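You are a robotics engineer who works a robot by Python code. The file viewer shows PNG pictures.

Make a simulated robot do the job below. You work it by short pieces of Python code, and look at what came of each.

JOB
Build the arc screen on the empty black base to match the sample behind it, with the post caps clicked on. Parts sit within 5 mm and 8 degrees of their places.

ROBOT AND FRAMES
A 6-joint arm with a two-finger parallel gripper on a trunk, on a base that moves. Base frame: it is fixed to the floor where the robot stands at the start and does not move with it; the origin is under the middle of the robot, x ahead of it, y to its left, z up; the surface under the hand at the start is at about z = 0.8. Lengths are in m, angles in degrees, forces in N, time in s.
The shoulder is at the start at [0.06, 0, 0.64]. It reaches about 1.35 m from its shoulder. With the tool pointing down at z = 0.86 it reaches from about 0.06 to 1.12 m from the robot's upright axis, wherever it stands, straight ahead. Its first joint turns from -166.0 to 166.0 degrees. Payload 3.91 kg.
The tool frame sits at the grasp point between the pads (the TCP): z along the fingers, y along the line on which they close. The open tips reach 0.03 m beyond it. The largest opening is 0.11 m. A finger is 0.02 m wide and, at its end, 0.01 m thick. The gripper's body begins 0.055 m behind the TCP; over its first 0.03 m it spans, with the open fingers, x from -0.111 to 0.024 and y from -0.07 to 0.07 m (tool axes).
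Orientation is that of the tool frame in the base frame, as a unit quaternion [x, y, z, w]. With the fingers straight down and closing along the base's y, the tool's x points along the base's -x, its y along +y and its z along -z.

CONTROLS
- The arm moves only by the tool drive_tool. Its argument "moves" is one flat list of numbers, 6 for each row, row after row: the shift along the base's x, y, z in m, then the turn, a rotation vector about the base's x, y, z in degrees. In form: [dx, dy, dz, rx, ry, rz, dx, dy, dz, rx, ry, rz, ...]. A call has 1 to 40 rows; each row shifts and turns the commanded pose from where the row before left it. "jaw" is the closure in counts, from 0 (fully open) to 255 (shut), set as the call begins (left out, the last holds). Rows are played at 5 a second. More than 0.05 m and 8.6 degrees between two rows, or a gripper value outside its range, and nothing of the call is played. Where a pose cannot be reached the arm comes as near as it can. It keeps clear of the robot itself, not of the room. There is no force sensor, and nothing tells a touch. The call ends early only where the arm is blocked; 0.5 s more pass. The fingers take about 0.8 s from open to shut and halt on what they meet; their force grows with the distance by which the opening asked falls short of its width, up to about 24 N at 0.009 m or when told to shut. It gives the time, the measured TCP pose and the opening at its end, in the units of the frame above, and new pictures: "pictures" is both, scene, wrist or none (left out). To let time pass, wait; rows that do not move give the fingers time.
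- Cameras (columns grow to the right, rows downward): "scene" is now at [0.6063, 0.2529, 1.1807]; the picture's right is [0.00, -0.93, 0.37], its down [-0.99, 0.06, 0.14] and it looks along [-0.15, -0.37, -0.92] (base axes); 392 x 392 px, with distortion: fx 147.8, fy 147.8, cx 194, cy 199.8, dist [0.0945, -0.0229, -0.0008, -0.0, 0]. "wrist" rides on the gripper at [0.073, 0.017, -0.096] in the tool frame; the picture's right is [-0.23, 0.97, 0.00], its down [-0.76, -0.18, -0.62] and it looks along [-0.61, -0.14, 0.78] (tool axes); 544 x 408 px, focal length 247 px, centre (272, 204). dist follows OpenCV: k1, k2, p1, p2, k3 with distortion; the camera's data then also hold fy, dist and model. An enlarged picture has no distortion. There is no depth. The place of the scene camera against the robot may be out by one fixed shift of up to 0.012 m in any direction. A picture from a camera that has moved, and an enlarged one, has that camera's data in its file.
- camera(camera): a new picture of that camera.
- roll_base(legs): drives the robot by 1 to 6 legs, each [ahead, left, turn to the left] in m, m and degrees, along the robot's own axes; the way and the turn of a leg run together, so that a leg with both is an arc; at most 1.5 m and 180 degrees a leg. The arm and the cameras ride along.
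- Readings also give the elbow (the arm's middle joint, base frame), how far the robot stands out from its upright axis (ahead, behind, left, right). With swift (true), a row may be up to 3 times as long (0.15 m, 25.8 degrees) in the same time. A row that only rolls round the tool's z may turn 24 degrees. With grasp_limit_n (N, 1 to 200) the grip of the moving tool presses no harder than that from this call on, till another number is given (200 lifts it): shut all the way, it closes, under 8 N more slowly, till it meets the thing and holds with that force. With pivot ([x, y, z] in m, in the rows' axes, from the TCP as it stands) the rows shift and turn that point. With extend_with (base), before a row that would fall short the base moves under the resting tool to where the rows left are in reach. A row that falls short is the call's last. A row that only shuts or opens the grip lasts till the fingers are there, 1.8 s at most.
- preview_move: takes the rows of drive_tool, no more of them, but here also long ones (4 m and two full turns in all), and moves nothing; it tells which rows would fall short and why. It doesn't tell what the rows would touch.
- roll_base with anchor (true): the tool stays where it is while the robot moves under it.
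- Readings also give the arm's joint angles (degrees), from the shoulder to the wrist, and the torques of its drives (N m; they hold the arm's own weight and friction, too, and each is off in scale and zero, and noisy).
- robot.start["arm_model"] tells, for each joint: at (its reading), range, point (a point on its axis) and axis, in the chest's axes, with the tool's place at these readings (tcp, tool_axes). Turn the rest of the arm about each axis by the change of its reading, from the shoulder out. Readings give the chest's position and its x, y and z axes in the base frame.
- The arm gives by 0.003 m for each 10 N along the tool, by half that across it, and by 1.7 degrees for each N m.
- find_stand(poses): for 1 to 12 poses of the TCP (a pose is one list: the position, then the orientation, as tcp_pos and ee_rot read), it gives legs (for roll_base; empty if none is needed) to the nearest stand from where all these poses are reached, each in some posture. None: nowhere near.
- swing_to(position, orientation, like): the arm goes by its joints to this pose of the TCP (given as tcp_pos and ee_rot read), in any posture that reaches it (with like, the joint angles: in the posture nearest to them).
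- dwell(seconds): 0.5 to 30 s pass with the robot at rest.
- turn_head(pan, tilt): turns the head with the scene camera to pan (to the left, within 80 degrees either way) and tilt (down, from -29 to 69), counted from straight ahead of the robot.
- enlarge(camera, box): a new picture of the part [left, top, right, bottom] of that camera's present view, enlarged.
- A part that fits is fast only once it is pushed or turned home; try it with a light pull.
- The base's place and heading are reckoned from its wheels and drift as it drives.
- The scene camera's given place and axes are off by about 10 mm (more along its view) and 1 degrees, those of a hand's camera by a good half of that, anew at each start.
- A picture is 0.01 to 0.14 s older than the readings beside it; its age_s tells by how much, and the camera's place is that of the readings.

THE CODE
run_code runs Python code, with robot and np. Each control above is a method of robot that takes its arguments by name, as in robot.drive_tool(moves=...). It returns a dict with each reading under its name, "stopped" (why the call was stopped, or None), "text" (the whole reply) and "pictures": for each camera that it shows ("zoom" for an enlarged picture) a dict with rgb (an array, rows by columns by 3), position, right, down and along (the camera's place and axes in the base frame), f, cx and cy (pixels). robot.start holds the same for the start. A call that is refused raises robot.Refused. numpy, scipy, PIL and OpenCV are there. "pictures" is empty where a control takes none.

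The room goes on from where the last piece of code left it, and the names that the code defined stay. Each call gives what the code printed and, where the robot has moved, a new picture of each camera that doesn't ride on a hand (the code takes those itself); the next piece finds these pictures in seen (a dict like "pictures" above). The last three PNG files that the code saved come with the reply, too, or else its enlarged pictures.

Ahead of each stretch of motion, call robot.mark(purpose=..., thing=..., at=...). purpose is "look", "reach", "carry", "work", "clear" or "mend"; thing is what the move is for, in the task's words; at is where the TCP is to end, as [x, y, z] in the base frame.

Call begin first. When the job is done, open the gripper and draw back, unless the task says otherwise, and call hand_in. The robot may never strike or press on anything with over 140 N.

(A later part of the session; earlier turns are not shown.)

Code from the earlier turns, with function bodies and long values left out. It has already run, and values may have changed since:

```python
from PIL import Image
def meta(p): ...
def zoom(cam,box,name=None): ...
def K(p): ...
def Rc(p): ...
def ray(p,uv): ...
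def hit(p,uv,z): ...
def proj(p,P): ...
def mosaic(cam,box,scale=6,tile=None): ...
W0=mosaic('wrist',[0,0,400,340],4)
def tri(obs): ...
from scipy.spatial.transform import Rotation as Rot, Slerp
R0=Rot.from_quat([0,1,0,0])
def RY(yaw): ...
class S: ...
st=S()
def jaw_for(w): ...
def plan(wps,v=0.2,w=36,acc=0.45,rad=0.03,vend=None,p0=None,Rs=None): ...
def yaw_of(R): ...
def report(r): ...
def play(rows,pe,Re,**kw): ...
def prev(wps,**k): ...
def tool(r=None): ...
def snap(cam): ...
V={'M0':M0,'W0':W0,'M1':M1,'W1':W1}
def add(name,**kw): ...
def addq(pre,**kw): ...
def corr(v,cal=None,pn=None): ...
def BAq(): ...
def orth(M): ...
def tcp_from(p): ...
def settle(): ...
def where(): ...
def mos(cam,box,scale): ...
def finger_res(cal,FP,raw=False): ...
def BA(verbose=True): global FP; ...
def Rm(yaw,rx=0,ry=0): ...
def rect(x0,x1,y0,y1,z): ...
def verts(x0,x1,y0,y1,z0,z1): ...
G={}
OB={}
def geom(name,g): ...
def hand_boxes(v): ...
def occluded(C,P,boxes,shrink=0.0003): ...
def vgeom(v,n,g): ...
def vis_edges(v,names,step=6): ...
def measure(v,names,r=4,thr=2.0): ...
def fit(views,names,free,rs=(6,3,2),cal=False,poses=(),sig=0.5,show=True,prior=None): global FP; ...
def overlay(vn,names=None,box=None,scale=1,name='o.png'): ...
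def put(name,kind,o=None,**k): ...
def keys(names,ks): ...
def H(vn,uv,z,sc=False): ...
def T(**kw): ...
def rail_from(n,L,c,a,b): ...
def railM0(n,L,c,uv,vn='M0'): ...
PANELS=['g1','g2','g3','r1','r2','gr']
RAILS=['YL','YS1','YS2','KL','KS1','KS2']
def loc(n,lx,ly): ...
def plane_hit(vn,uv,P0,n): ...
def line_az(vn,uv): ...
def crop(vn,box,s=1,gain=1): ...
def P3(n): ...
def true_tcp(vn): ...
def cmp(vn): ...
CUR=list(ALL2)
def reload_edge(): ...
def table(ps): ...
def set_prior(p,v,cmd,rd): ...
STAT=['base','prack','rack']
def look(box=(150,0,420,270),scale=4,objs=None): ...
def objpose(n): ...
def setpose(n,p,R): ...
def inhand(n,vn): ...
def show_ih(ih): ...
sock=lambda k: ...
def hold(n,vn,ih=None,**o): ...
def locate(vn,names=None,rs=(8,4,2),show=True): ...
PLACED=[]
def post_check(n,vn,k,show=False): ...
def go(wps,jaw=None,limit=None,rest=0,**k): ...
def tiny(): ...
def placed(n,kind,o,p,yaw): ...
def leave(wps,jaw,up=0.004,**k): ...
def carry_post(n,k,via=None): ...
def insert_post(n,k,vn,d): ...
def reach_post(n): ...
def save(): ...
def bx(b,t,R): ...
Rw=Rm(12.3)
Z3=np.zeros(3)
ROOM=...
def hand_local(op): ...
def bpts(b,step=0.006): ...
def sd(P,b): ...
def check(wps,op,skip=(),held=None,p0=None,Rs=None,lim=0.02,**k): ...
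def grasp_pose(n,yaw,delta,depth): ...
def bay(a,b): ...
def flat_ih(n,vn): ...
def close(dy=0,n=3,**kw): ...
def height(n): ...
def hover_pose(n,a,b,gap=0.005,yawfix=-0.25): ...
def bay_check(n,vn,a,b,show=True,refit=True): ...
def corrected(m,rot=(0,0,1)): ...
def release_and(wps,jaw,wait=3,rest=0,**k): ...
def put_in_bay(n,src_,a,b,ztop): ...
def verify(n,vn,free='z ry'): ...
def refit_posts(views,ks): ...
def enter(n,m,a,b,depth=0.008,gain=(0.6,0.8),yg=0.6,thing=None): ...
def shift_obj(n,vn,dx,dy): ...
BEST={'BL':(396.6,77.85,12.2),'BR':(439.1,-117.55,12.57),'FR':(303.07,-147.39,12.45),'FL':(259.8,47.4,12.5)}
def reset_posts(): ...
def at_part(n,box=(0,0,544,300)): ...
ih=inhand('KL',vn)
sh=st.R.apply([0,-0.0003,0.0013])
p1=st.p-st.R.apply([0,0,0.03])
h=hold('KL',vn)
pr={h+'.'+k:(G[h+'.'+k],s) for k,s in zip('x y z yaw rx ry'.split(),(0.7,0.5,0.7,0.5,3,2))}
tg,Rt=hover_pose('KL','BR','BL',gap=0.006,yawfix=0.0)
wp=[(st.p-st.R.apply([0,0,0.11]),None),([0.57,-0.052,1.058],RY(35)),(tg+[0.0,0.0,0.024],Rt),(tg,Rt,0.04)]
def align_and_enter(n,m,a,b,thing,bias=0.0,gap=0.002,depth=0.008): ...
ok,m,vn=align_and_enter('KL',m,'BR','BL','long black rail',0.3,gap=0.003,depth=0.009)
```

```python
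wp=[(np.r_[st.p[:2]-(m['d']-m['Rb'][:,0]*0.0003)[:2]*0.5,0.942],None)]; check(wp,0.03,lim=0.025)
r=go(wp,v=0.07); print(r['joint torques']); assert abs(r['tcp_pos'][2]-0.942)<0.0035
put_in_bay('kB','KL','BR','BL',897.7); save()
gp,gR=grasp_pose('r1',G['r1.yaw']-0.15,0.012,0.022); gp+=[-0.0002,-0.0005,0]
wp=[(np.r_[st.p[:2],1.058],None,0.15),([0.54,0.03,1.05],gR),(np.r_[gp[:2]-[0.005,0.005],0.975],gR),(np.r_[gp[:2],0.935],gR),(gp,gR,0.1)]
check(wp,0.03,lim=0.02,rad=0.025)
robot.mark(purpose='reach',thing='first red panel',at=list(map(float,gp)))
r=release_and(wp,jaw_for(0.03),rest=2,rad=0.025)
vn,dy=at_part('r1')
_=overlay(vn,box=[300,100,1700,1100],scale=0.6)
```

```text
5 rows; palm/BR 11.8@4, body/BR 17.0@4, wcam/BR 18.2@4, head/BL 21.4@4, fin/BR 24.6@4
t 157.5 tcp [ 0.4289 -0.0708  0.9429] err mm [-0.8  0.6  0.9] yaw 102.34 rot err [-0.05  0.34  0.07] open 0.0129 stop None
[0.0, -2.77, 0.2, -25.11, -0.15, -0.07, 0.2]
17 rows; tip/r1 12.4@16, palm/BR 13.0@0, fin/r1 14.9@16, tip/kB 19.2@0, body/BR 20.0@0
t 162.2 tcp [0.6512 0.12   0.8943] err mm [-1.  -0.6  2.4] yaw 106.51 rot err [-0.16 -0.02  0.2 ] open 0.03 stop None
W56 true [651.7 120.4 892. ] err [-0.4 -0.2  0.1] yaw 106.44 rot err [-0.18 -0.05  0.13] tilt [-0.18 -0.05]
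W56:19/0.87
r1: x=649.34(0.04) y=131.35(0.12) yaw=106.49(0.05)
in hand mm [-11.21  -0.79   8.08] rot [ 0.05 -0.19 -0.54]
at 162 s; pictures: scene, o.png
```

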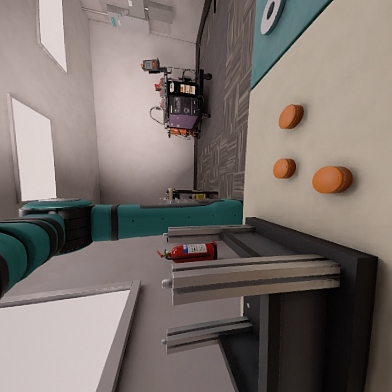

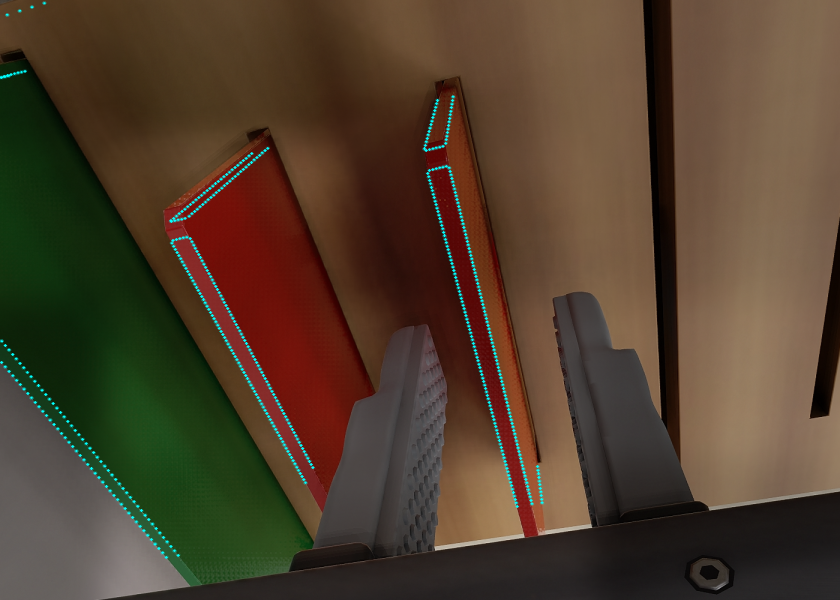

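```python
o1=overlay(vn,['r1'],box=[960,200,1130,420],scale=3,name=None)
S1=mos('scene',[150,205,392,392],4); S1['pose']=V[vn]['pose']; S1['objs']=list(CUR); V['S1']=S1
o2=overlay('S1',['kB','kL','kR','gB','base','BL','BR'],box=[0,0,S1['rgb'].shape[1],S1['rgb'].shape[0]],name=None,scale=660/S1['rgb'].shape[0])
o2=(255*(o2/255.)**0.6).astype(np.uint8)
Image.fromarray(np.hstack([o1[:660],o2[:660]])).save('o.png')
```

```text
at 162 s; pictures: o.png
```

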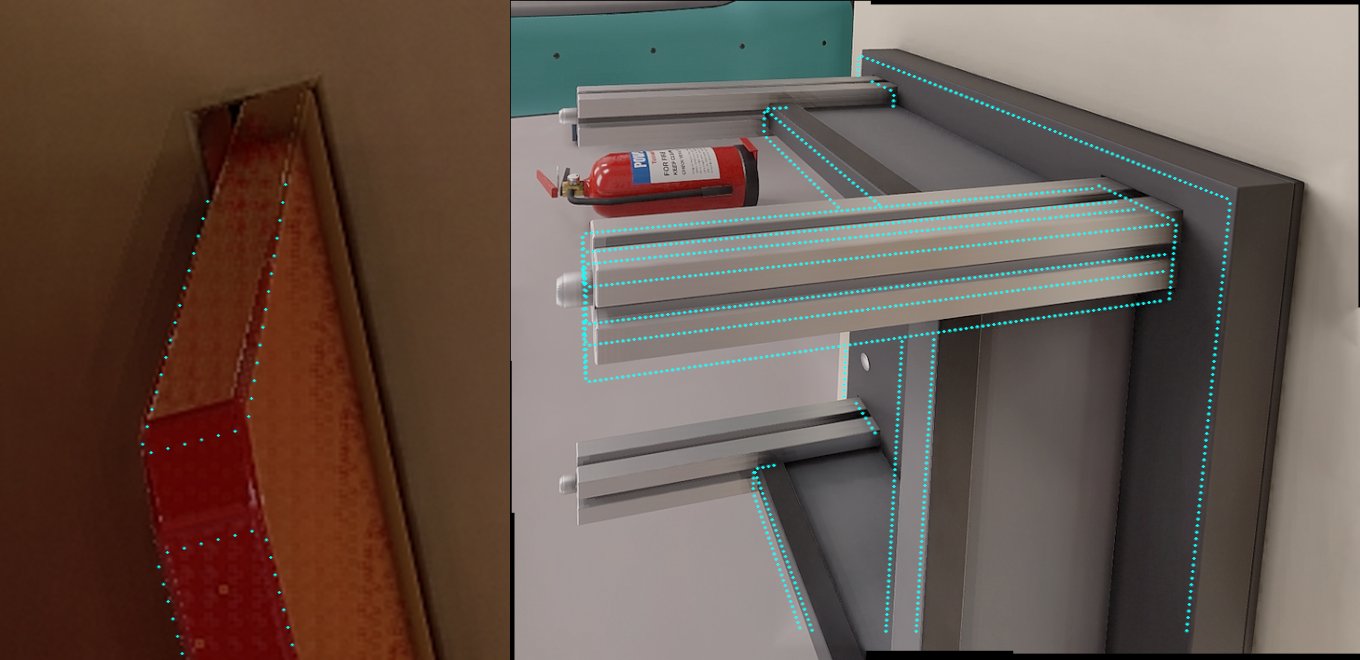

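```python
shift_obj('r1',vn,1.1,-0.1); fit([vn],['r1'],keys(['r1'],'x y yaw'),rs=(4,2)); st.ih,dy=flat_ih('r1',vn)
st.ih=(st.ih[0],R0.inv()*Rot.from_euler('ZYX',[0,-0.1,0],degrees=True))
reset_posts(); ARM=np.array([-0.0004,0.0,0.001])
tg,Rt=hover_pose('r1','FR','BR',gap=0.005,yawfix=-0.1)
wp=[(st.p+[0,0,0.03],None,0.06),(st.p+[0,0,0.11],None),([0.55,0.04,1.105],RY(70)),([0.46,-0.05,1.11],RY(38)),(tg+[0.0,0.0,0.022],Rt),(tg,Rt,0.04)]
check(wp,0.004,held=('r1',st.ih),skip=['rack'],lim=0.02)
robot.mark(purpose='carry',thing='first red panel',at=[float(tg[0]),float(tg[1]),0.986])
r=close(dy*0.8)
wp[0]=(st.p+[0,0,0.03],None,0.06); wp[1]=(st.p+[0,0,0.11],None)
r=go(wp,rest=3); CUR.remove('r1')
vn=look((0,0,544,300)); m=bay_check('r1',vn,'FR','BR')
fit([vn],['kB','kL'],['kB.z','kL.z'],rs=(6,3,2))
_=overlay(vn,box=[930,70,1180,480],scale=2)
```

```text
W56:19/0.60
r1: x=649.60(0.04) y=130.33(0.04) yaw=106.48(0.05)
in hand mm [-10.16  -0.75   8.08] rot [ 0.04 -0.19 -0.54]
23 rows; held/BR 1.2@22, held/FR 2.0@22, held/table 7.6@0
t 163.2 tcp [0.6512 0.1223 0.895 ] err mm [-1.5  1.6  3.1] yaw 106.51 rot err [-0.32 -0.05  0.2 ] open 0.0031 stop None
t 168.5 tcp [ 0.3595 -0.1345  1.0889] err mm [-2.1  0.1  2.3] yaw 12.52 rot err [0.21 0.27 0.24] open 0.0031 stop None
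W57 true [ 361.  -133.8 1088. ] err [-0.6  0.8  1.4] yaw 12.30 rot err [0.07 0.35 0.03] tilt [0.05 0.45]
W57:156/0.46
FR: x=302.99(0.08) y=-147.21(0.10) yaw=12.67(0.15)
BR: x=439.10(0.35) y=-117.55(0.35) yaw=12.57(0.50)
pose 57 [ 1.71 -0.02 -0.25] [-0.068 -0.05  -0.09 ]
W57 true [ 360.8 -133.7 1087.9] err [-0.7  0.9  1.3] yaw 12.27 rot err [ 0.06  0.31 -0.  ] tilt [0.04 0.4 ]
W57:26/0.58
r1h57: x=370.55(0.08) y=-131.36(0.10) z=1079.66(0.29) yaw=12.24(0.10) rx=-0.01(0.06) ry=0.02(0.07)
in hand mm [-10.06   0.21   8.2 ] rot [-0.03 -0.36 -0.13]
near [-0.3   1.11  5.18] far [-0.3   1.06  5.19]
yaw err -0.02, far end higher by 0.01 deg, top leans left 0.01 deg
W57:22/1.02
kB: z=898.17(0.19)
kL: z=897.78(0.12)
at 169 s; pictures: scene, o.png
```

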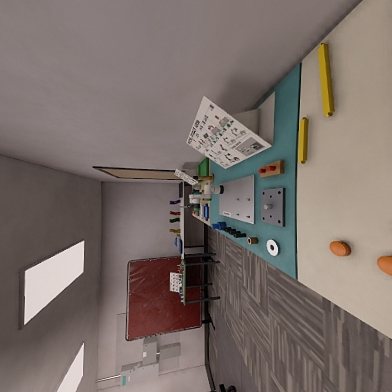

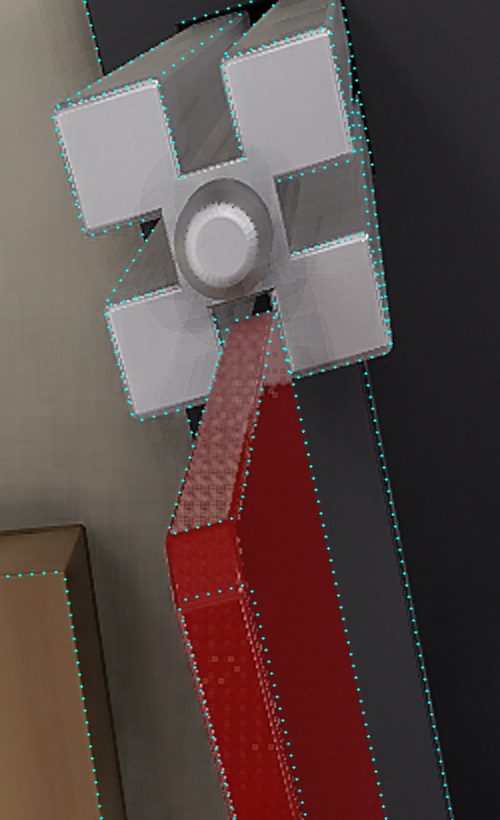

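```python
G['kB.z']=G['kL.z']=897.7
ok,m,vn=align_and_enter('r1',m,'FR','BR','first red panel')
assert ok
def seat(n,m,vn,ztop,press=0.002):
    ez=true_tcp(vn)[0][2]-st.p[2]; zs=ztop/1000+st.ih[0][2]-ez; xy=st.p[:2]-m['d'][:2]*0.5
    robot.mark(purpose='work',thing='set the part home in its bay',at=[float(xy[0]),float(xy[1]),float(zs)])
    wp=[(np.r_[xy,zs-press],None,0.015)]
    if st.p[2]-zs>0.01: wp=[(np.r_[xy,zs+0.004],None,0.08)]+wp
    r=go(wp,rad=0.0005,rest=1); print(r['joint torques'])
    v2=look((0,0,544,300)); h=hold(n,v2); t,R=locate(v2,show=False); h=hold(n,v2)
    fit([v2],[h],keys([h],'z'),rs=(5,3,2),show=False,prior={h+'.z':(G[h+'.z'],1)}); print('top z %.1f'%G[h+'.z']); return v2
vn=seat('r1',m,vn,977.7); _=overlay(vn,box=[600,0,1500,1000],scale=0.6)
```

```text
t 169.3 tcp [ 0.3614 -0.1369  1.0861] err mm [-0.6 -1.4  2.7] yaw 12.52 rot err [0.21 0.27 0.24] open 0.0031 stop None
W58 true [ 361.  -134.5 1085.2] err [-1.   0.9  1.8] yaw 12.28 rot err [0.04 0.3  0.01] tilt [0.02 0.4 ]
W58 true [ 361.  -134.5 1085.2] err [-1.   0.9  1.8] yaw 12.28 rot err [0.04 0.3  0.01] tilt [0.02 0.4 ]
in hand mm [-10.1    0.16   8.29] rot [-0.12 -0.4  -0.13]
near [-0.25  0.27  2.35] far [-0.25  0.04  2.44]
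yaw err -0.11, far end higher by 0.04 deg, top leans left 0.03 deg
t 170.4 tcp [ 0.3602 -0.1355  1.0743] err mm [-1.9  0.   1.3] yaw 12.52 rot err [0.21 0.27 0.24] open 0.0031 stop None
[-0.19, 0.39, 0.22, -24.84, -0.11, -0.32, 0.24]
W59 true [ 361.5 -134.7 1074.2] err [-0.6  0.9  1.2] yaw 12.28 rot err [0.07 0.36 0.01] tilt [0.05 0.46]
W59 true [ 361.5 -134.7 1074.2] err [-0.6  0.9  1.2] yaw 12.28 rot err [0.07 0.36 0.01] tilt [0.05 0.46]
in hand mm [-10.08   0.24   8.28] rot [ 0.02 -0.36 -0.15]
near [ 0.1   0.03 -8.58] far [ 0.1   0.09 -8.68]
yaw err 0.03, far end higher by -0.05 deg, top leans left -0.00 deg
slip mm 0.09 deg 0.05 OK
t 172.2 tcp [ 0.3601 -0.1358  0.9871] err mm [-2.  -0.2  4.4] yaw 12.29 rot err [0.11 0.14 0.02] open 0.0031 stop None
[0.3, 2.59, 0.07, -22.27, -0.24, -0.05, 0.19]
W60 true [ 361.  -134.4  986. ] err [-1.1  1.2  3.3] yaw 12.27 rot err [-0.03  0.17 -0.  ] tilt [-0.05  0.27]
top z 979.3
at 172 s; pictures: scene, o.png
```

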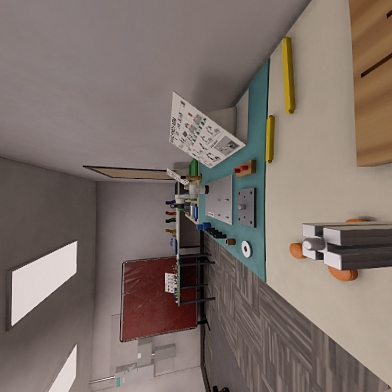

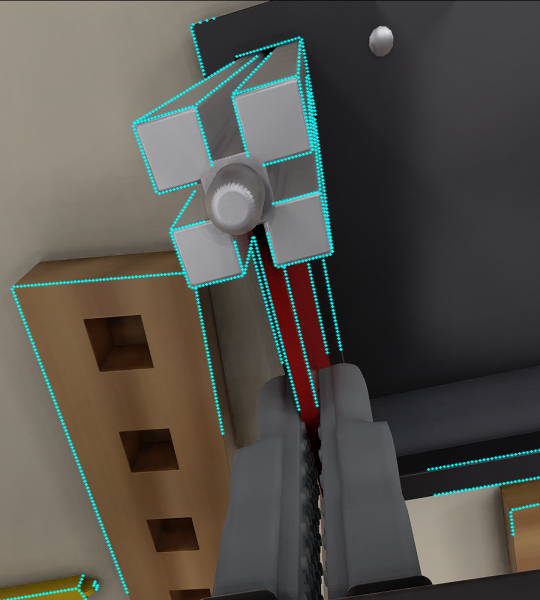

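```python
put_in_bay('cR','r1','FR','BR',977.7); save()
gp,gR=grasp_pose('r2',G['r2.yaw']-0.15,0.010,0.022); gp+=[0.0003,-0.0008,0]
wp=[(np.r_[st.p[:2],1.058],None,0.15),([0.56,0.02,1.058],RY(78)),(np.r_[gp[:2]-[0.006,0.005],0.975],gR),(np.r_[gp[:2],0.935],gR),(gp,gR,0.1)]
check(wp,0.03,lim=0.02,rad=0.025)
robot.mark(purpose='reach',thing='second red panel',at=list(map(float,gp)))
r=leave(wp,jaw_for(0.03),up=0.002,rad=0.025)
def at_panel(n):
    vn=look((0,0,544,300)); locate(vn,[m for m in CUR if m in STAT+PANELS+RAILS+PLACED and m!=n] or None,show=False)
    fit([vn],[n],keys([n],'x y yaw'),rs=(10,5,2),prior={n+'.x':(G[n+'.x'],2),n+'.y':(G[n+'.y'],2)},show=False)
    # scan along the panel for the best match of its end
    best=None; x0,y0=G[n+'.x'],G[n+'.y']
    for dx in np.arange(-3,3.01,0.5):
        G[n+'.x'],G[n+'.y']=x0,y0; shift_obj(n,vn,dx,0)
        sc_=sum(w*len(mm)**.5 for nn,ei,mm,w in measure(V[vn],[n],r=2) if ei>=6)
        if best is None or sc_>best[0]: best=(sc_,dx)
    G[n+'.x'],G[n+'.y']=x0,y0; shift_obj(n,vn,best[1],0); print('scan',best)
    fit([vn],[n],keys([n],'x y yaw'),rs=(3,2)); st.ih,dy=flat_ih(n,vn)
    st.ih=(st.ih[0]*[1,0,1]+[0,0.0001,0],R0.inv()*Rot.from_euler('ZYX',[0,-0.15,0],degrees=True))
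    overlay(vn,[n],box=[960,150,1160,420],scale=2); return vn,dy
vn,dy=at_panel('r2')
```

```text
22 rows; tip/cR 11.8@0, tip/r2 12.7@21, fin/cR 14.5@0, fin/r2 15.2@21, fin/gr 20.0@21
t 177.6 tcp [0.7011 0.1386 0.8931] err mm [-1.4  1.5  1.7] yaw 106.26 rot err [-0.07 -0.09  0.1 ] open 0.0302 stop None
W61 true [702.4 137.5 891.9] err [-0.1  0.5  0.5] yaw 106.20 rot err [-0.01 -0.06  0.04] tilt [-0.01 -0.06]
scan (np.float64(1.3238579608520444), np.float64(0.0))
W61:24/0.62
r2: x=699.57(0.03) y=145.30(0.04) yaw=106.24(0.04)
in hand mm [-8.26  0.53  8.53] rot [ 0.04 -0.02  0.61]
at 178 s; pictures: scene, o.png
```

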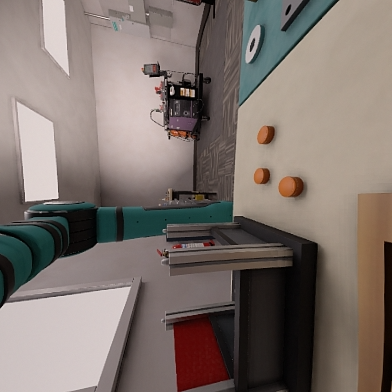

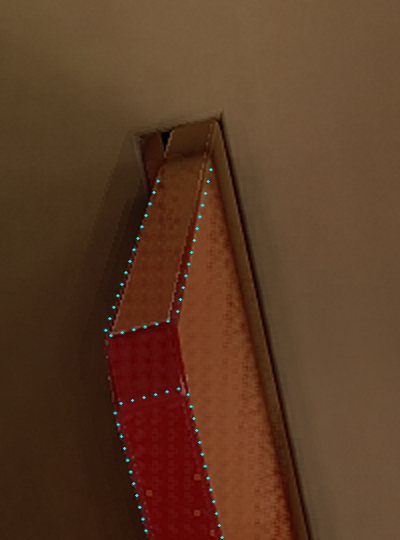

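```python
reset_posts(); ARM=np.array([-0.0004,0.0,0.001])
tg,Rt=hover_pose('r2','FL','BL',gap=0.005,yawfix=0.0)
robot.mark(purpose='carry',thing='second red panel',at=[float(tg[0]),float(tg[1]),0.986])
r=close(dy*0.8)
wp=[(st.p+[0,0,0.03],None,0.06),(st.p+[0,0,0.11],None),([0.60,0.115,1.10],RY(72)),([0.48,0.09,1.112],RY(42)),(tg+[0.0,0.0,0.022],Rt),(tg,Rt,0.04)]
check(wp,0.004,held=('r2',st.ih),skip=['rack'],lim=0.02)
r=go(wp,rest=3); CUR.remove('r2')
vn=look((0,0,544,300)); m=bay_check('r2',vn,'FL','BL')
fit([vn],['cR'],['cR.z'],rs=(6,3,2)); G['cR.z']=977.7
_=overlay(vn,box=[930,100,1180,480],scale=1.6)
```

```text
t 178.6 tcp [0.7012 0.139  0.8931] err mm [-0.8  2.1  1.7] yaw 106.26 rot err [-0.09  0.07  0.1 ] open 0.0027 stop None
23 rows; held/BL 1.7@22, held/FL 2.5@22, held/table 6.6@0
t 184.4 tcp [0.32   0.0625 1.0886] err mm [-0.6  1.8  1.8] yaw 12.52 rot err [-0.23  0.17 -0.03] open 0.0027 stop None
W62 true [ 320.1   62.6 1089.1] err [-0.5  1.9  2.3] yaw 12.50 rot err [-0.19  0.29 -0.05] tilt [-0.22  0.43]
W62:213/0.62
FL: x=259.70(0.06) y=47.15(0.09) yaw=12.59(0.13)
BL: x=396.60(0.35) y=77.85(0.35) yaw=12.20(0.50)
pose 62 [ 1.46 -0.51  0.07] [-0.115  0.062  0.088]
W62 true [ 319.9   62.4 1089.2] err [-0.6  1.6  2.3] yaw 12.53 rot err [-0.18  0.26 -0.02] tilt [-0.21  0.41]
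W62:26/0.61
r2h62: x=328.17(0.08) y=64.08(0.08) z=1080.65(0.29) yaw=12.69(0.09) rx=-0.01(0.05) ry=0.84(0.07)
in hand mm [-8.46 -0.11  8.46] rot [0.16 0.4  0.1 ]
near [-0.81  1.47  7.1 ] far [-0.82  1.52  5.65]
yaw err 0.02, far end higher by -0.65 deg, top leans left 0.01 deg
W62:8/0.49
cR: z=978.43(0.09)
at 184 s; pictures: scene, o.png
```

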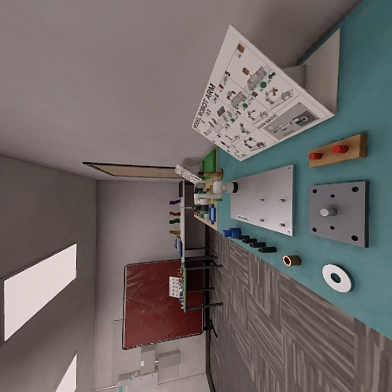

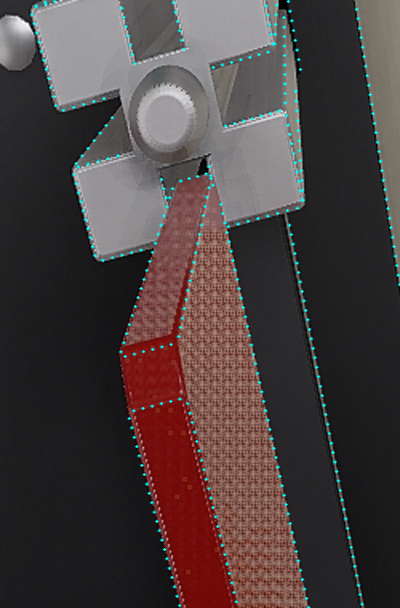

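```python
def align_and_enter(n,m,a,b,thing,bias=0.0,gap=0.002,depth=0.008):
    st.ih=m['ih']
    for i in range(3):
        lat=np.abs(m['out'][:,1]).max()*1000; lon=abs(m['out'][0,0]*1000-bias); pit=abs(m['dp'])>0.55 and OB[n][0]=='panel'
        if lat<0.75 and lon<1.1 and not (pit and i==0): break
        m2=dict(m); m2['d']=m['Rb']@((m['Rb'].T@m['d']-[bias/1000,0,0])*[0.7,0.85,1]); p,R=corrected(m2,(0,0.8*pit,(1.15 if abs(m['dyaw'])>0.17 else 0)))
        r=go([(p-[0,0,max(0,m['out'][:,2].min()-gap)],R)],v=0.012,rest=1)
        vn=look((0,0,544,300)); m=bay_check(n,vn,a,b,show=False,refit=False)
    else: raise RuntimeError('not aligned')
    m['d']=m['d']-m['Rb'][:,0]*bias/1000
    return enter(n,m,a,b,thing=thing,depth=depth)
ok,m,vn=align_and_enter('r2',m,'FL','BL','second red panel',gap=0.0025)
tiny(); assert ok
vn=seat('r2',m,vn,977.7)
```

```text
t 185.2 tcp [0.3197 0.0608 1.0872] err mm [-1.   1.3  3.6] yaw 12.63 rot err [-0.18  0.23  0.08] open 0.0027 stop None
W63 true [ 319.8   60.8 1087. ] err [-0.9  1.3  3.4] yaw 12.48 rot err [-0.13  0.29 -0.06] tilt [-0.05 -0.07]
W63 true [ 319.8   60.8 1087. ] err [-0.9  1.3  3.4] yaw 12.48 rot err [-0.13  0.29 -0.06] tilt [-0.05 -0.07]
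in hand mm [-8.48 -0.1   8.44] rot [0.16 0.4  0.1 ]
near [-0.52  0.06  4.43] far [-0.52  0.02  4.1 ]
yaw err -0.02, far end higher by -0.15 deg, top leans left -0.03 deg
t 186.3 tcp [0.3189 0.0591 1.0744] err mm [-2.1 -0.4  3.1] yaw 12.63 rot err [-0.18  0.23  0.08] open 0.0027 stop None
[0.36, 5.23, 0.12, -24.59, -0.21, -0.34, 0.2]
W64 true [ 319.6   60.6 1074.3] err [-1.3  1.1  3. ] yaw 12.50 rot err [-0.16  0.28 -0.04] tilt [-0.08 -0.08]
W64 true [ 319.6   60.6 1074.3] err [-1.3  1.1  3. ] yaw 12.50 rot err [-0.16  0.28 -0.04] tilt [-0.08 -0.08]
in hand mm [-8.46 -0.12  8.45] rot [0.13 0.48 0.1 ]
near [-0.85 -0.18 -8.15] far [-0.86 -0.23 -8.67]
yaw err -0.03, far end higher by -0.23 deg, top leans left -0.01 deg
slip mm 0.01 deg 0.09 OK
t 188.2 tcp [0.32   0.0598 0.9854] err mm [-1.4  0.1  4.2] yaw 12.63 rot err [-0.08  0.36  0.08] open 0.0027 stop None
[0.71, 6.96, -0.03, -22.49, -0.32, -0.5, 0.18]
W65 true [320.7  60.4 984.8] err [-0.6  0.7  3.6] yaw 12.44 rot err [-0.1   0.39 -0.11] tilt [-0.02  0.03]
top z 976.1
at 188 s; pictures: scene, t.png
```

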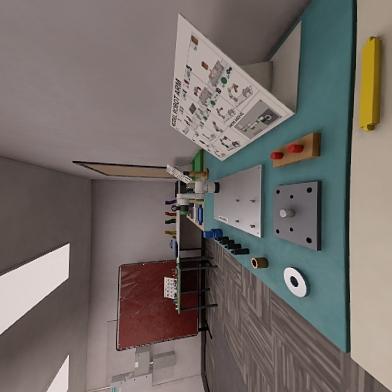

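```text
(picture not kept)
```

```python
put_in_bay('cL','r2','FL','BL',977.7); save()
for l in st.log:
    y=yaw_of(Rot.from_quat(l['ee_rot']))
    if y>100 and l['tcp_pos'][2]<0.95: print(l['time_s'],l['tcp_pos'],round(y,1),l['head pan, tilt'],l['opening'],'ahead of tcp %.4f'%(l['stands out'][0]+0.0016-l['tcp_pos'][0]))
for l in st.log:
    if l['tcp_pos'][1]>0.25: print(l['time_s'],l['tcp_pos'],round(yaw_of(Rot.from_quat(l['ee_rot'])),1),l['opening'],'left of tcp %.4f'%(l['stands out'][2]+0.0019-l['tcp_pos'][1]))
gp,gR=grasp_pose('gr',G['gr.yaw']-0.1,0.030,0.024); gp+=[0.0003,-0.0008,0]
wp=[(np.r_[st.p[:2],1.058],None,0.15),([0.58,0.10,1.058],RY(85)),(np.r_[gp[:2]-[0.012,0.002],0.985],gR),(np.r_[gp[:2],0.935],gR,0.12),(gp,gR,0.08)]
check(wp,0.028,lim=0.04,rad=0.025); tiny()
```

```text
63.2 [0.5016, 0.0767, 0.8805] 106.4 [-78.9, -0.1] 0.0278 ahead of tcp 0.0660
64.1 [0.501, 0.0768, 0.8803] 106.3 [-78.9, -0.1] 0.0032 ahead of tcp 0.0666
80.7 [0.5531, 0.0904, 0.8826] 106.4 [-78.9, -0.1] 0.0284 ahead of tcp 0.0635
81.7 [0.5532, 0.0903, 0.8826] 106.4 [-78.9, -0.1] 0.0031 ahead of tcp 0.0644
97.5 [0.6092, 0.0852, 0.8808] 106.8 [-78.9, -0.1] 0.0283 ahead of tcp 0.0634
98.5 [0.6077, 0.0858, 0.8811] 106.7 [-78.9, -0.1] 0.0033 ahead of tcp 0.0639
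106.2 [0.4241, -0.0517, 0.9417] 102.3 [-78.9, -0.1] 0.0033 ahead of tcp 0.0715
157.5 [0.4289, -0.0708, 0.9429] 102.3 [79.0, -0.1] 0.0129 ahead of tcp 0.0617
162.2 [0.6512, 0.12, 0.8943] 106.5 [79.0, -0.1] 0.03 ahead of tcp 0.0614
163.2 [0.6512, 0.1223, 0.895] 106.5 [79.0, -0.1] 0.0031 ahead of tcp 0.0624
177.6 [0.7011, 0.1386, 0.8931] 106.3 [79.0, -0.1] 0.0302 ahead of tcp 0.0625
178.6 [0.7012, 0.139, 0.8931] 106.3 [79.0, -0.1] 0.0027 ahead of tcp 0.0624
111.9 [0.3781, 0.3198, 0.8317] 26.5 0.0355 left of tcp 0.0721
112.6 [0.3782, 0.3194, 0.8329] 26.5 0.0129 left of tcp 0.0725
126.4 [0.5752, 0.2703, 0.8327] 12.7 0.0361 left of tcp 0.0676
127.6 [0.575, 0.2707, 0.8327] 12.2 0.0129 left of tcp 0.0682
24 rows; tip/cL 10.7@0, tip/gr 11.6@23, fin/cL 12.9@0, fin/gr 13.4@23, body/backwall 20.7@21, tip/BL 24.4@6, palm/backwall 26.4@21, wrist/backwall 29.6@21, tip/rack 34.8@23
at 188 s; pictures: t.png
```

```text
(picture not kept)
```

```python
robot.mark(purpose='reach',thing='green panel',at=list(map(float,gp)))
r=leave(wp,jaw_for(0.028),up=0.002,rad=0.025); print(r['joint torques'])
vn,dy=at_panel('gr')
```

```text
t 194.1 tcp [0.7567 0.1331 0.8908] err mm [-1.6  0.5  1.5] yaw 106.26 rot err [-0.25  0.05  0.1 ] open 0.0282 stop None
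[0.47, -28.59, 0.13, -24.92, -0.11, 0.04, 0.17]
W66 true [758.1 132.9 889.8] err [-0.2  0.3  0.6] yaw 106.23 rot err [-0.15  0.    0.07] tilt [-0.15  0.  ]
scan (np.float64(1.0000000000000002), np.float64(2.5))
W66:15/0.65
gr: x=750.10(0.08) y=159.62(0.04) yaw=106.36(0.06)
in hand mm [-27.86   0.19   6.49] rot [ 0.13 -0.15  0.88]
at 194 s; pictures: scene, o.png
```

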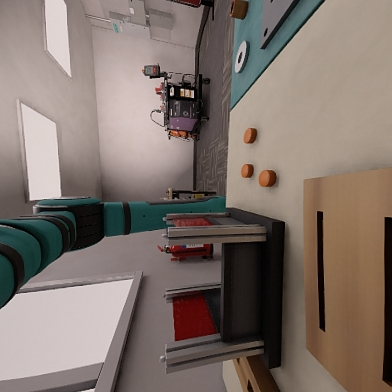

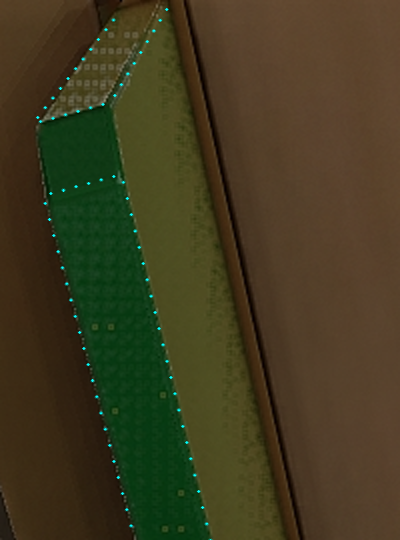

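```python
reset_posts(); ARM=np.array([-0.0002,0.0002,0.001])
tg,Rt=hover_pose('gr','BR','BL',gap=0.005,yawfix=-0.05)
robot.mark(purpose='carry',thing='green panel',at=[float(tg[0]),float(tg[1]),0.984])
r=close(dy*0.8)
wp=[(st.p+[0,0,0.03],None,0.06),(st.p+[-0.003,0,0.08],None),([0.58,0.04,1.108],None),(tg+[0.0,0.0,0.022],Rt),(tg,Rt,0.04)]
check(wp,0.004,held=('gr',st.ih),skip=['rack'],lim=0.02)
r=go(wp,rest=3); CUR.remove('gr')
vn=look((0,0,544,300)); m=bay_check('gr',vn,'BR','BL')
fit([vn],['cL'],['cL.z'],rs=(6,3,2)); G['cL.z']=977.7
_=overlay(vn,box=[900,0,1180,400],scale=1.6)
```

```text
t 195.0 tcp [0.7566 0.1333 0.8906] err mm [-1.5  0.7  1.3] yaw 106.26 rot err [-0.25  0.05  0.1 ] open 0.003 stop None
19 rows; held/BR 1.7@18, held/BL 2.2@18, held/table 6.6@0
t 199.5 tcp [ 0.4246 -0.0476  1.0875] err mm [ 0.5 -0.4  2.7] yaw 102.50 rot err [0.06 0.1  0.28] open 0.003 stop None
W67 true [ 423.5  -47.  1086.2] err [-0.6  0.3  1.4] yaw 102.45 rot err [0.22 0.25 0.23] tilt [0.07 0.22]
W67:72/0.42
BR: x=438.67(0.17) y=-117.53(0.15) yaw=12.64(0.19)
BL: x=396.60(0.35) y=77.85(0.35) yaw=12.20(0.50)
pose 67 [ 1.59  1.58 -0.39] [ 0.067 -0.085 -0.014]
W67 true [ 423.   -46.4 1086.4] err [-1.1  0.9  1.6] yaw 102.45 rot err [0.09 0.16 0.23] tilt [-0.06  0.13]
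W67:24/0.63
grh67: x=417.01(0.12) y=-19.24(0.05) z=1079.96(0.29) yaw=102.50(0.09) rx=0.18(0.05) ry=-0.19(0.07)
in hand mm [-27.77  -0.05   6.42] rot [ 0.05 -0.22  0.04]
near [0.99 0.12 5.22] far [0.98 1.31 6.21]
yaw err 0.36, far end higher by 0.30 deg, top leans left -0.18 deg
W67:8/0.23
cL: z=978.06(0.11)
at 200 s; pictures: scene, o.png
```

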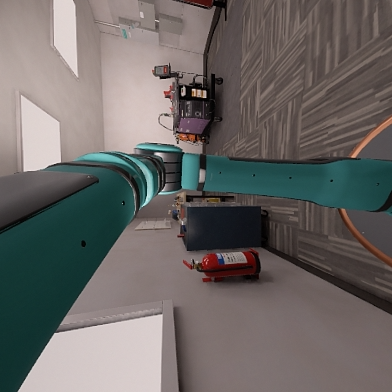

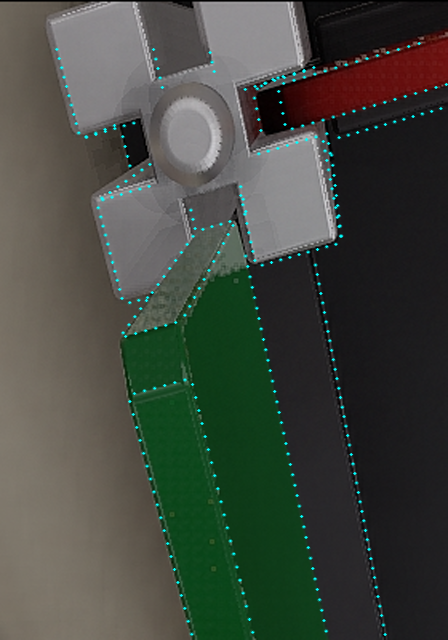

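```python
src=open('edge.py').read().replace("        if o.get('low'):","        if o.get('top'): E=[e for e in E if e[0][2]==e[1][2]]\n        if o.get('low'):")
open('edge.py','w').write(src); reload_edge()
def top_fit(k,vn):
    OB[k]=('post',{'top':1}); fit([vn],[k],keys([k],'x y'),rs=(4,3),prior={k+'.x':(G[k+'.x'],0.7),k+'.y':(G[k+'.y'],0.7)}); OB[k]=('post',{})
top_fit('BR',vn)
_=overlay(vn,['BR'],box=[900,0,1180,220],scale=3)
for v_ in ('W41','W53','W55'): g0=dict(G); top_fit('BR',v_); G.update(g0)
```

```text
W67:28/0.56
BR: x=439.28(0.04) y=-117.74(0.03)
W41:35/0.77
BR: x=439.36(0.03) y=-117.89(0.03)
W53:46/0.86
BR: x=439.08(0.03) y=-118.21(0.02)
W55:35/1.52
BR: x=438.99(0.03) y=-118.04(0.03)
at 200 s; pictures: o.png
```

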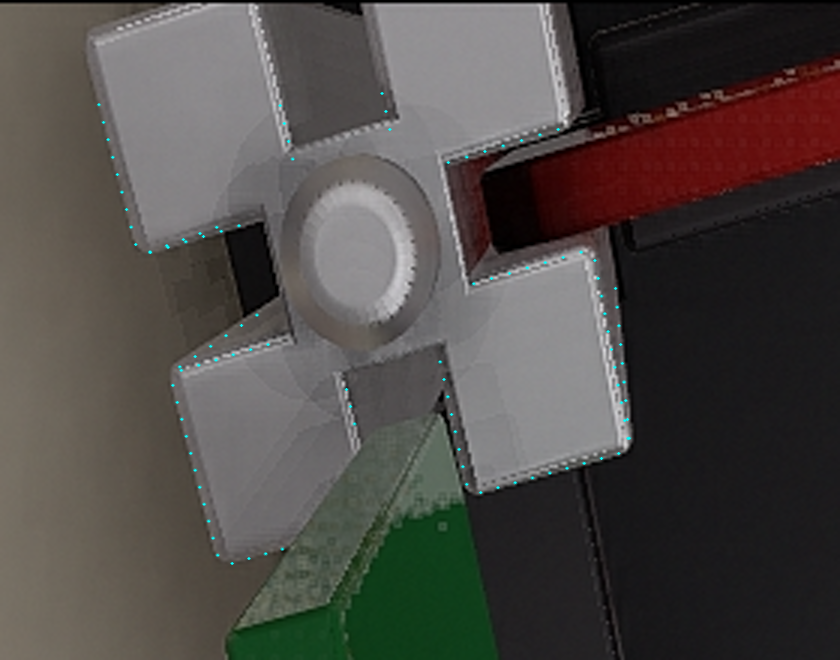

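```python
def bay_check(n,vn,a,b,show=True,refit=True):
    p=V[vn]['pose']; reset_posts(); h=hold(n,vn); locate(vn,show=False,rs=(8,4,2))
    h=hold(n,vn); OB[a]=('post',{'top':1}); fit([vn],[a],keys([a],'x y'),rs=(5,3),prior={a+'.x':(G[a+'.x'],0.7),a+'.y':(G[a+'.y'],0.7)},show=False); OB[a]=('post',{})
    da=np.array([G[a+'.x'],G[a+'.y']])-BEST[a][:2]; G[b+'.x']+=0.6*da[0]; G[b+'.y']+=0.6*da[1]; print('near post shift',np.round(da,2))
    pr={h+'.'+k:(G[h+'.'+k],s) for k,s in zip('x y z yaw rx ry'.split(),(0.4,0.4,0.3,0.2,0.5,0.7))}
    fit([vn],[h],keys([h],'x y z yaw rx ry'),rs=(5,3,2),prior=pr,show=show)
    ih=inhand(h,vn); show_ih(ih)
    P,R=objpose(h); c,yaw=bay(a,b); Rb=Rm(yaw); L=np.linalg.norm(P3(a)-P3(b))/2-0.006; out=[]
    sgn=np.sign(R.apply([1,0,0])@Rb[:,0])
    for k,s in((a,-1),(b,1)):
        e=P+R.apply([s*sgn*L,0,-height(n)]); Rp=Rm(G[k+'.yaw']+90*round((yaw-G[k+'.yaw'])/90)); slot=P3(k)-s*Rp[:,0]*0.006
        out.append(Rb.T@(e-slot))
    out=np.array(out); print('near',np.round(out[0]*1000,2),'far',np.round(out[1]*1000,2))
    dyaw=np.degrees((out[1,1]-out[0,1])/(2*L)); dp=np.degrees((out[1,2]-out[0,2])/(2*L)); roll=np.degrees(R.apply([0,0,1])@Rb[:,1])
    print('yaw err %.2f, far end higher by %.2f deg, top leans left %.2f deg'%(dyaw,dp,roll))
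    return dict(d=Rb@out.mean(0),dyaw=dyaw,dp=dp,roll=roll,Rb=Rb,c=P+R.apply([0,0,-height(n)]),ih=ih,h=h,out=out)
m=bay_check('gr',vn,'BR','BL',show=False)
ok,m,vn=align_and_enter('gr',m,'BR','BL','green panel',gap=0.0025)
_=overlay(vn,box=[900,0,1180,400],scale=1); assert ok
vn=seat('gr',m,vn,977.7)
```

```text
W67 true [ 422.7  -46.1 1085.9] err [-1.4  1.2  1.1] yaw 102.46 rot err [0.09 0.11 0.24] tilt [-0.06  0.08]
near post shift [-0.04  0.06]
in hand mm [-27.78  -0.03   6.43] rot [ 0.07 -0.24  0.05]
near [1.35 0.62 4.7 ] far [1.34 1.53 5.73]
yaw err 0.28, far end higher by 0.31 deg, top leans left -0.14 deg
t 200.2 tcp [ 0.4246 -0.0473  1.0852] err mm [-0.4  0.7  2.6] yaw 101.93 rot err [-0.05  0.34  0.03] open 0.003 stop None
W68 true [ 424.8  -47.  1084.1] err [-0.2  1.   1.5] yaw 101.96 rot err [0.15 0.3  0.06] tilt [0.   0.27]
near post shift [ 0.22 -0.75]
in hand mm [-27.77  -0.02   6.35] rot [ 0.09 -0.28  0.04]
near [ 0.88 -0.4   2.78] far [ 0.88 -1.12  4.26]
yaw err -0.22, far end higher by 0.45 deg, top leans left -0.30 deg
t 200.7 tcp [ 0.4244 -0.0473  1.0842] err mm [-0.2  1.4  1.9] yaw 101.93 rot err [-0.05  0.34 -0.23] open 0.003 stop None
W69 true [ 424.8  -48.3 1083.8] err [0.1 0.4 1.5] yaw 101.93 rot err [ 0.33  0.37 -0.23] tilt [0.18 0.33]
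near post shift [ 0.69 -0.86]
in hand mm [-27.78  -0.09   6.39] rot [ 0.05 -0.28  0.06]
near [0.1  0.48 2.25] far [ 0.08 -0.65  4.36]
yaw err -0.35, far end higher by 0.64 deg, top leans left -0.35 deg
t 202.0 tcp [ 0.4233 -0.0473  1.0717] err mm [-1.4  1.5  0.7] yaw 102.59 rot err [0.04 0.27 0.23] open 0.003 stop None
[0.36, -1.4, 0.07, -24.88, -0.17, -0.03, 0.18]
W70 true [ 424.4  -48.  1072.9] err [-0.2  0.7  1.9] yaw 102.44 rot err [0.22 0.41 0.08] tilt [0.08 0.37]
near post shift [ 0.24 -0.83]
in hand mm [-27.76  -0.03   6.35] rot [ 0.04 -0.2   0.02]
near [ 0.02 -0.15 -8.39] far [ 0.02  0.53 -6.83]
yaw err 0.21, far end higher by 0.47 deg, top leans left -0.37 deg
slip mm 0.08 deg 0.05 OK
t 203.9 tcp [ 0.4237 -0.0474  0.9831] err mm [-1.1  1.3  2.8] yaw 102.59 rot err [0.04 0.27 0.23] open 0.003 stop None
[0.1, -0.61, 0.2, -22.34, -0.03, 0.05, 0.14]
W71 true [423.9 -47.  982.8] err [-0.9  1.8  2.6] yaw 102.44 rot err [0.15 0.3  0.08] tilt [0.   0.27]
top z 977.0
at 204 s; pictures: scene, o.png
```

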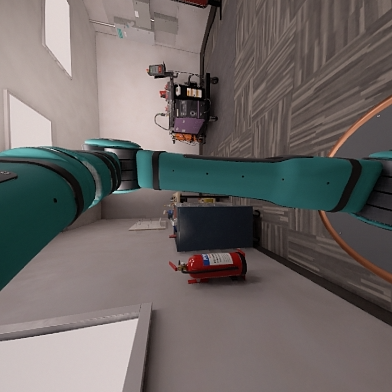

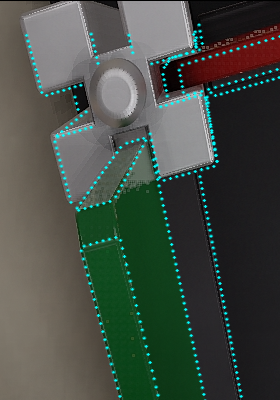

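```python
put_in_bay('cB','gr','BR','BL',977.7); save(); reset_posts()
w0=dict(robot.start['pictures']['wrist']); w0.update(cam='wrist',pose='0',tcp=W0['tcp']); w0c=corr(w0)
for z in(0.80,0.81): 
    C=hit(w0c,np.array([(860,72),(871,281),(776,10)])/2,z)*1000; print(C,(C@Rw)[:,:2])
C=hit(w0c,np.array([(860,72),(871,281)])/2,0.805); u=(C[1]-C[0]); n=np.cross(u,[0,0,1]); d=ray(w0c,np.array([(1088,372),(975,225)])/2); t=((C[0]-w0c['position'])@n)/(d@n); P=(w0c['position']+d*t[:,None])*1000; print(P,P@Rw)
print('YS1',P3('YS1')@Rw*1000,'YL',P3('YL')@Rw*1000,'YS2',P3('YS2')@Rw*1000)
print('wood block',(H('M0',[(58,1228),(118,1336)],0.8)@Rw)); tiny()
```

```text
[[526.2524 536.8744 800.    ]
 [711.6356 574.7386 800.    ]
 [472.4705 471.4695 800.    ]] [[628.5432 412.443 ]
 [817.7372 409.9458]
 [562.0626 359.9966]]
[[524.3411 532.025  810.    ]
 [705.7438 569.0761 810.    ]
 [471.714  468.0244 810.    ]] [[625.6426 408.112 ]
 [810.7743 405.6684]
 [560.5895 356.7917]]
[[ 650.4745  560.017  1041.7832]
 [ 600.4646  549.8026  945.2455]] [[ 754.8439  408.5913 1041.7832]
 [ 703.8059  409.265   945.2455]]
YS1 [596.333  283.33   813.3513] YL [721.9788 231.0748 813.3264] YS2 [ 518.6342 -468.9638  813.1481]
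wood block [[560.1839 353.9245 800.    ]
 [517.2029 353.3269 800.    ]]
at 204 s; pictures: t.png
```

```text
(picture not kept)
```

```python
ROOM['card']=bx((626,835,407,700,800,1120),Z3,Rw); ROOM['block']=bx((430,563,352,410,800,855),Z3,Rw)
gp,gR=grasp_pose('YS2',G['YS2.yaw']-0.1,0.002,0.0115); gp+=[0.0003,0,0]; print(gp)
wp=[(np.r_[st.p[:2],1.058],None,0.15),([0.505,-0.19,1.056],gR),(np.r_[gp[:2]-[0.008,-0.012],0.96],gR),(np.r_[gp[:2],0.89],gR),(gp,gR,0.08)]
check(wp,0.036,lim=0.035,rad=0.025)
robot.mark(purpose='reach',thing='short yellow rail',at=list(map(float,gp)))
r=leave(wp,jaw_for(0.036),up=0.002,rad=0.025); print(r['stands out'])
vn,dy=at_part('YS2')
_=overlay(vn,box=[600,0,1600,1100],scale=0.6)
```

```text
[ 0.6074 -0.3497  0.8316]
19 rows; tip/table 2.6@18, tip/YS2 10.8@17, tip/cB 15.4@0, wcam/rightwall 15.8@16, fin/cB 16.6@0, fin/YS2 21.4@18, tip/BR 23.1@5, body/scFR 30.7@16, fin/table 32.6@18, body/sFR 33.3@16
t 209.3 tcp [ 0.6047 -0.3496  0.8332] err mm [-2.7  0.1  1.6] yaw 102.59 rot err [-0.11  0.23 -0.  ] open 0.0363 stop None
[0.675, 0.305, 0.305, 0.45]
W72 true [ 606.6 -349.9  832. ] err [-0.8 -0.2  0.4] yaw 102.53 rot err [-0.08  0.19 -0.06] tilt [-0.08  0.19]
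W72:26/1.16
YS2: x=606.63(0.06) y=-347.78(0.05) yaw=102.75(0.06)
in hand mm [-2.04 -0.55 18.89] rot [ 0.22 -0.04 -0.2 ]
at 209 s; pictures: scene, o.png
```

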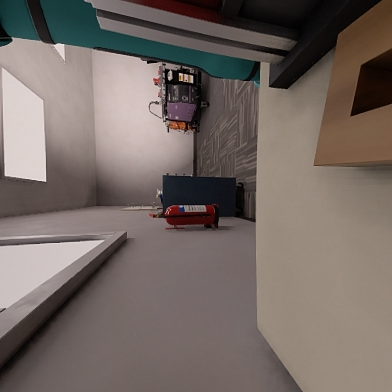

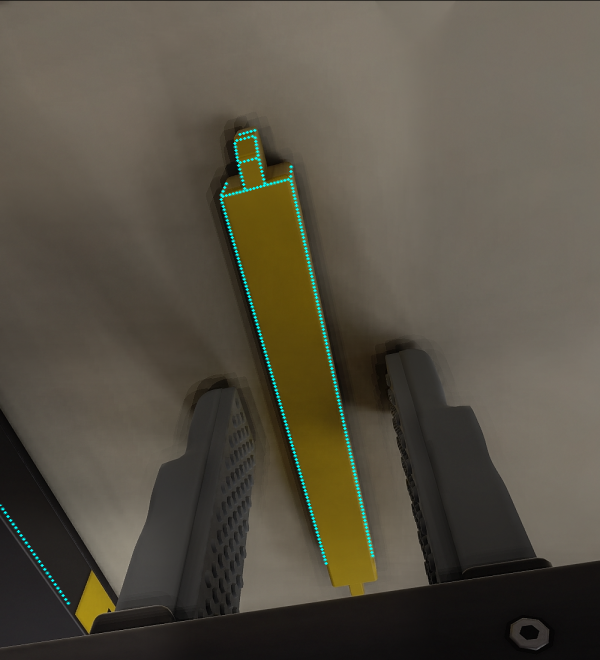

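```python
def rail_ih(): st.ih=(st.ih[0]*[1,0,1]+[0,0.00005,0],R0.inv()*Rot.from_euler('ZYX',[0,-0.05,0.1],degrees=True))
rail_ih(); reset_posts(); ARM=np.array([-0.0003,0.0002,0.001])
tg,Rt=hover_pose('YS2','FR','BR',gap=0.0045,yawfix=0.0)
robot.mark(purpose='carry',thing='short yellow rail',at=[float(tg[0]),float(tg[1]),1.010])
r=close(dy*0.8)
wp=[(st.p+[0,0,0.02],None,0.08),(st.p+[-0.006,0.008,0.09],None),([0.55,-0.28,1.05],RY(78)),([0.45,-0.20,1.06],RY(42)),(tg+[0.0,0.0,0.024],Rt),(tg,Rt,0.04)]
check(wp,0.014,held=('YS2',st.ih),lim=0.025)
r=go(wp,rest=3); CUR.remove('YS2')
vn=look((0,0,544,300)); m=bay_check('YS2',vn,'FR','BR')
fit([vn],['cB'],['cB.z'],rs=(6,3,2)); G['cB.z']=977.7
_=overlay(vn,box=[900,0,1200,450],scale=1.4)
```

```text
t 210.6 tcp [ 0.6067 -0.3497  0.8339] err mm [-1.1 -0.1  2.3] yaw 102.50 rot err [-0.05  0.48 -0.09] open 0.013 stop None
21 rows; held/BR 0.9@20, held/FR 1.4@20, held/table 3.5@0, tip/table 6.1@0, wcam/rightwall 15.8@0, held/cR 20.6@20, held/cB 22.4@20, tip/cR 23.6@20
t 216.3 tcp [ 0.3675 -0.1316  1.0318] err mm [-1.9  1.6  0.9] yaw 12.52 rot err [0.1  0.19 0.14] open 0.013 stop None
W73 true [ 368.7 -131.4 1032. ] err [-0.7  1.7  1.1] yaw 12.46 rot err [0.15 0.34 0.09] tilt [0.14 0.39]
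near post shift [ 0.06 -0.01]
W73:26/0.27
YS2h73: x=369.92(0.06) y=-130.94(0.06) z=1013.08(0.27) yaw=12.62(0.07) rx=0.31(0.22) ry=0.19(0.36)
in hand mm [-1.4   0.13 18.87] rot [ 0.16 -0.16  0.09]
near [-0.91  1.56  4.79] far [-0.91  2.13  4.42]
yaw err 0.26, far end higher by -0.16 deg, top leans left -0.31 deg
W73:8/0.46
cB: z=977.56(0.08)
at 216 s; pictures: scene, o.png
```

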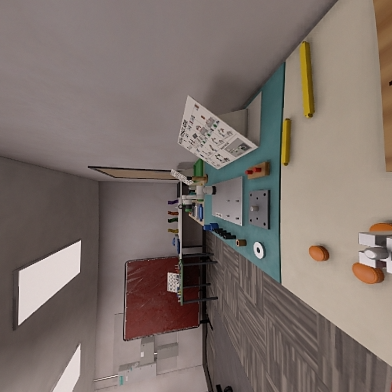

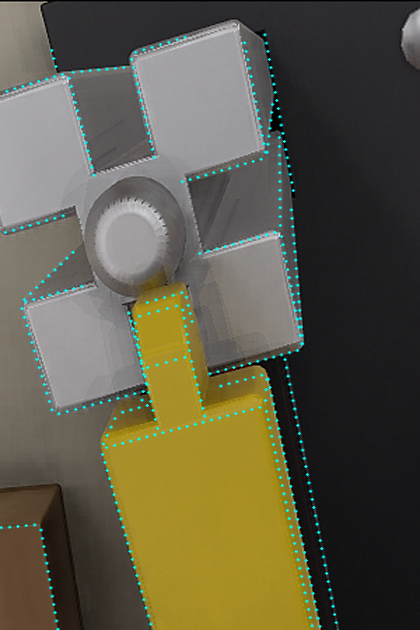

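```python
st.ih=(m['ih'][0]+[0.0011,0,0],m['ih'][1]); m=bay_check('YS2',vn,'FR','BR')
o1=overlay(vn,[m['h']],box=[950,180,1130,360],scale=3,name=None); o2=overlay('W72',['YS2'],box=[940,190,1120,370],scale=3,name=None); Image.fromarray(np.hstack([o1,o2])).save('o.png')
```

```text
W73 true [ 368.7 -131.4 1032. ] err [-0.7  1.8  1.1] yaw 12.46 rot err [0.14 0.34 0.09] tilt [0.13 0.39]
near post shift [0.06 0.01]
W73:33/0.17
YS2h73: x=369.00(0.06) y=-131.11(0.06) z=1013.14(0.27) yaw=12.65(0.06) rx=0.32(0.22) ry=-0.32(0.22)
in hand mm [-0.46  0.14 18.82] rot [ 0.19 -0.67  0.12]
near [-1.72  1.54  4.29] far [-1.72  2.19  5.06]
yaw err 0.29, far end higher by 0.35 deg, top leans left -0.33 deg
at 216 s; pictures: o.png
```

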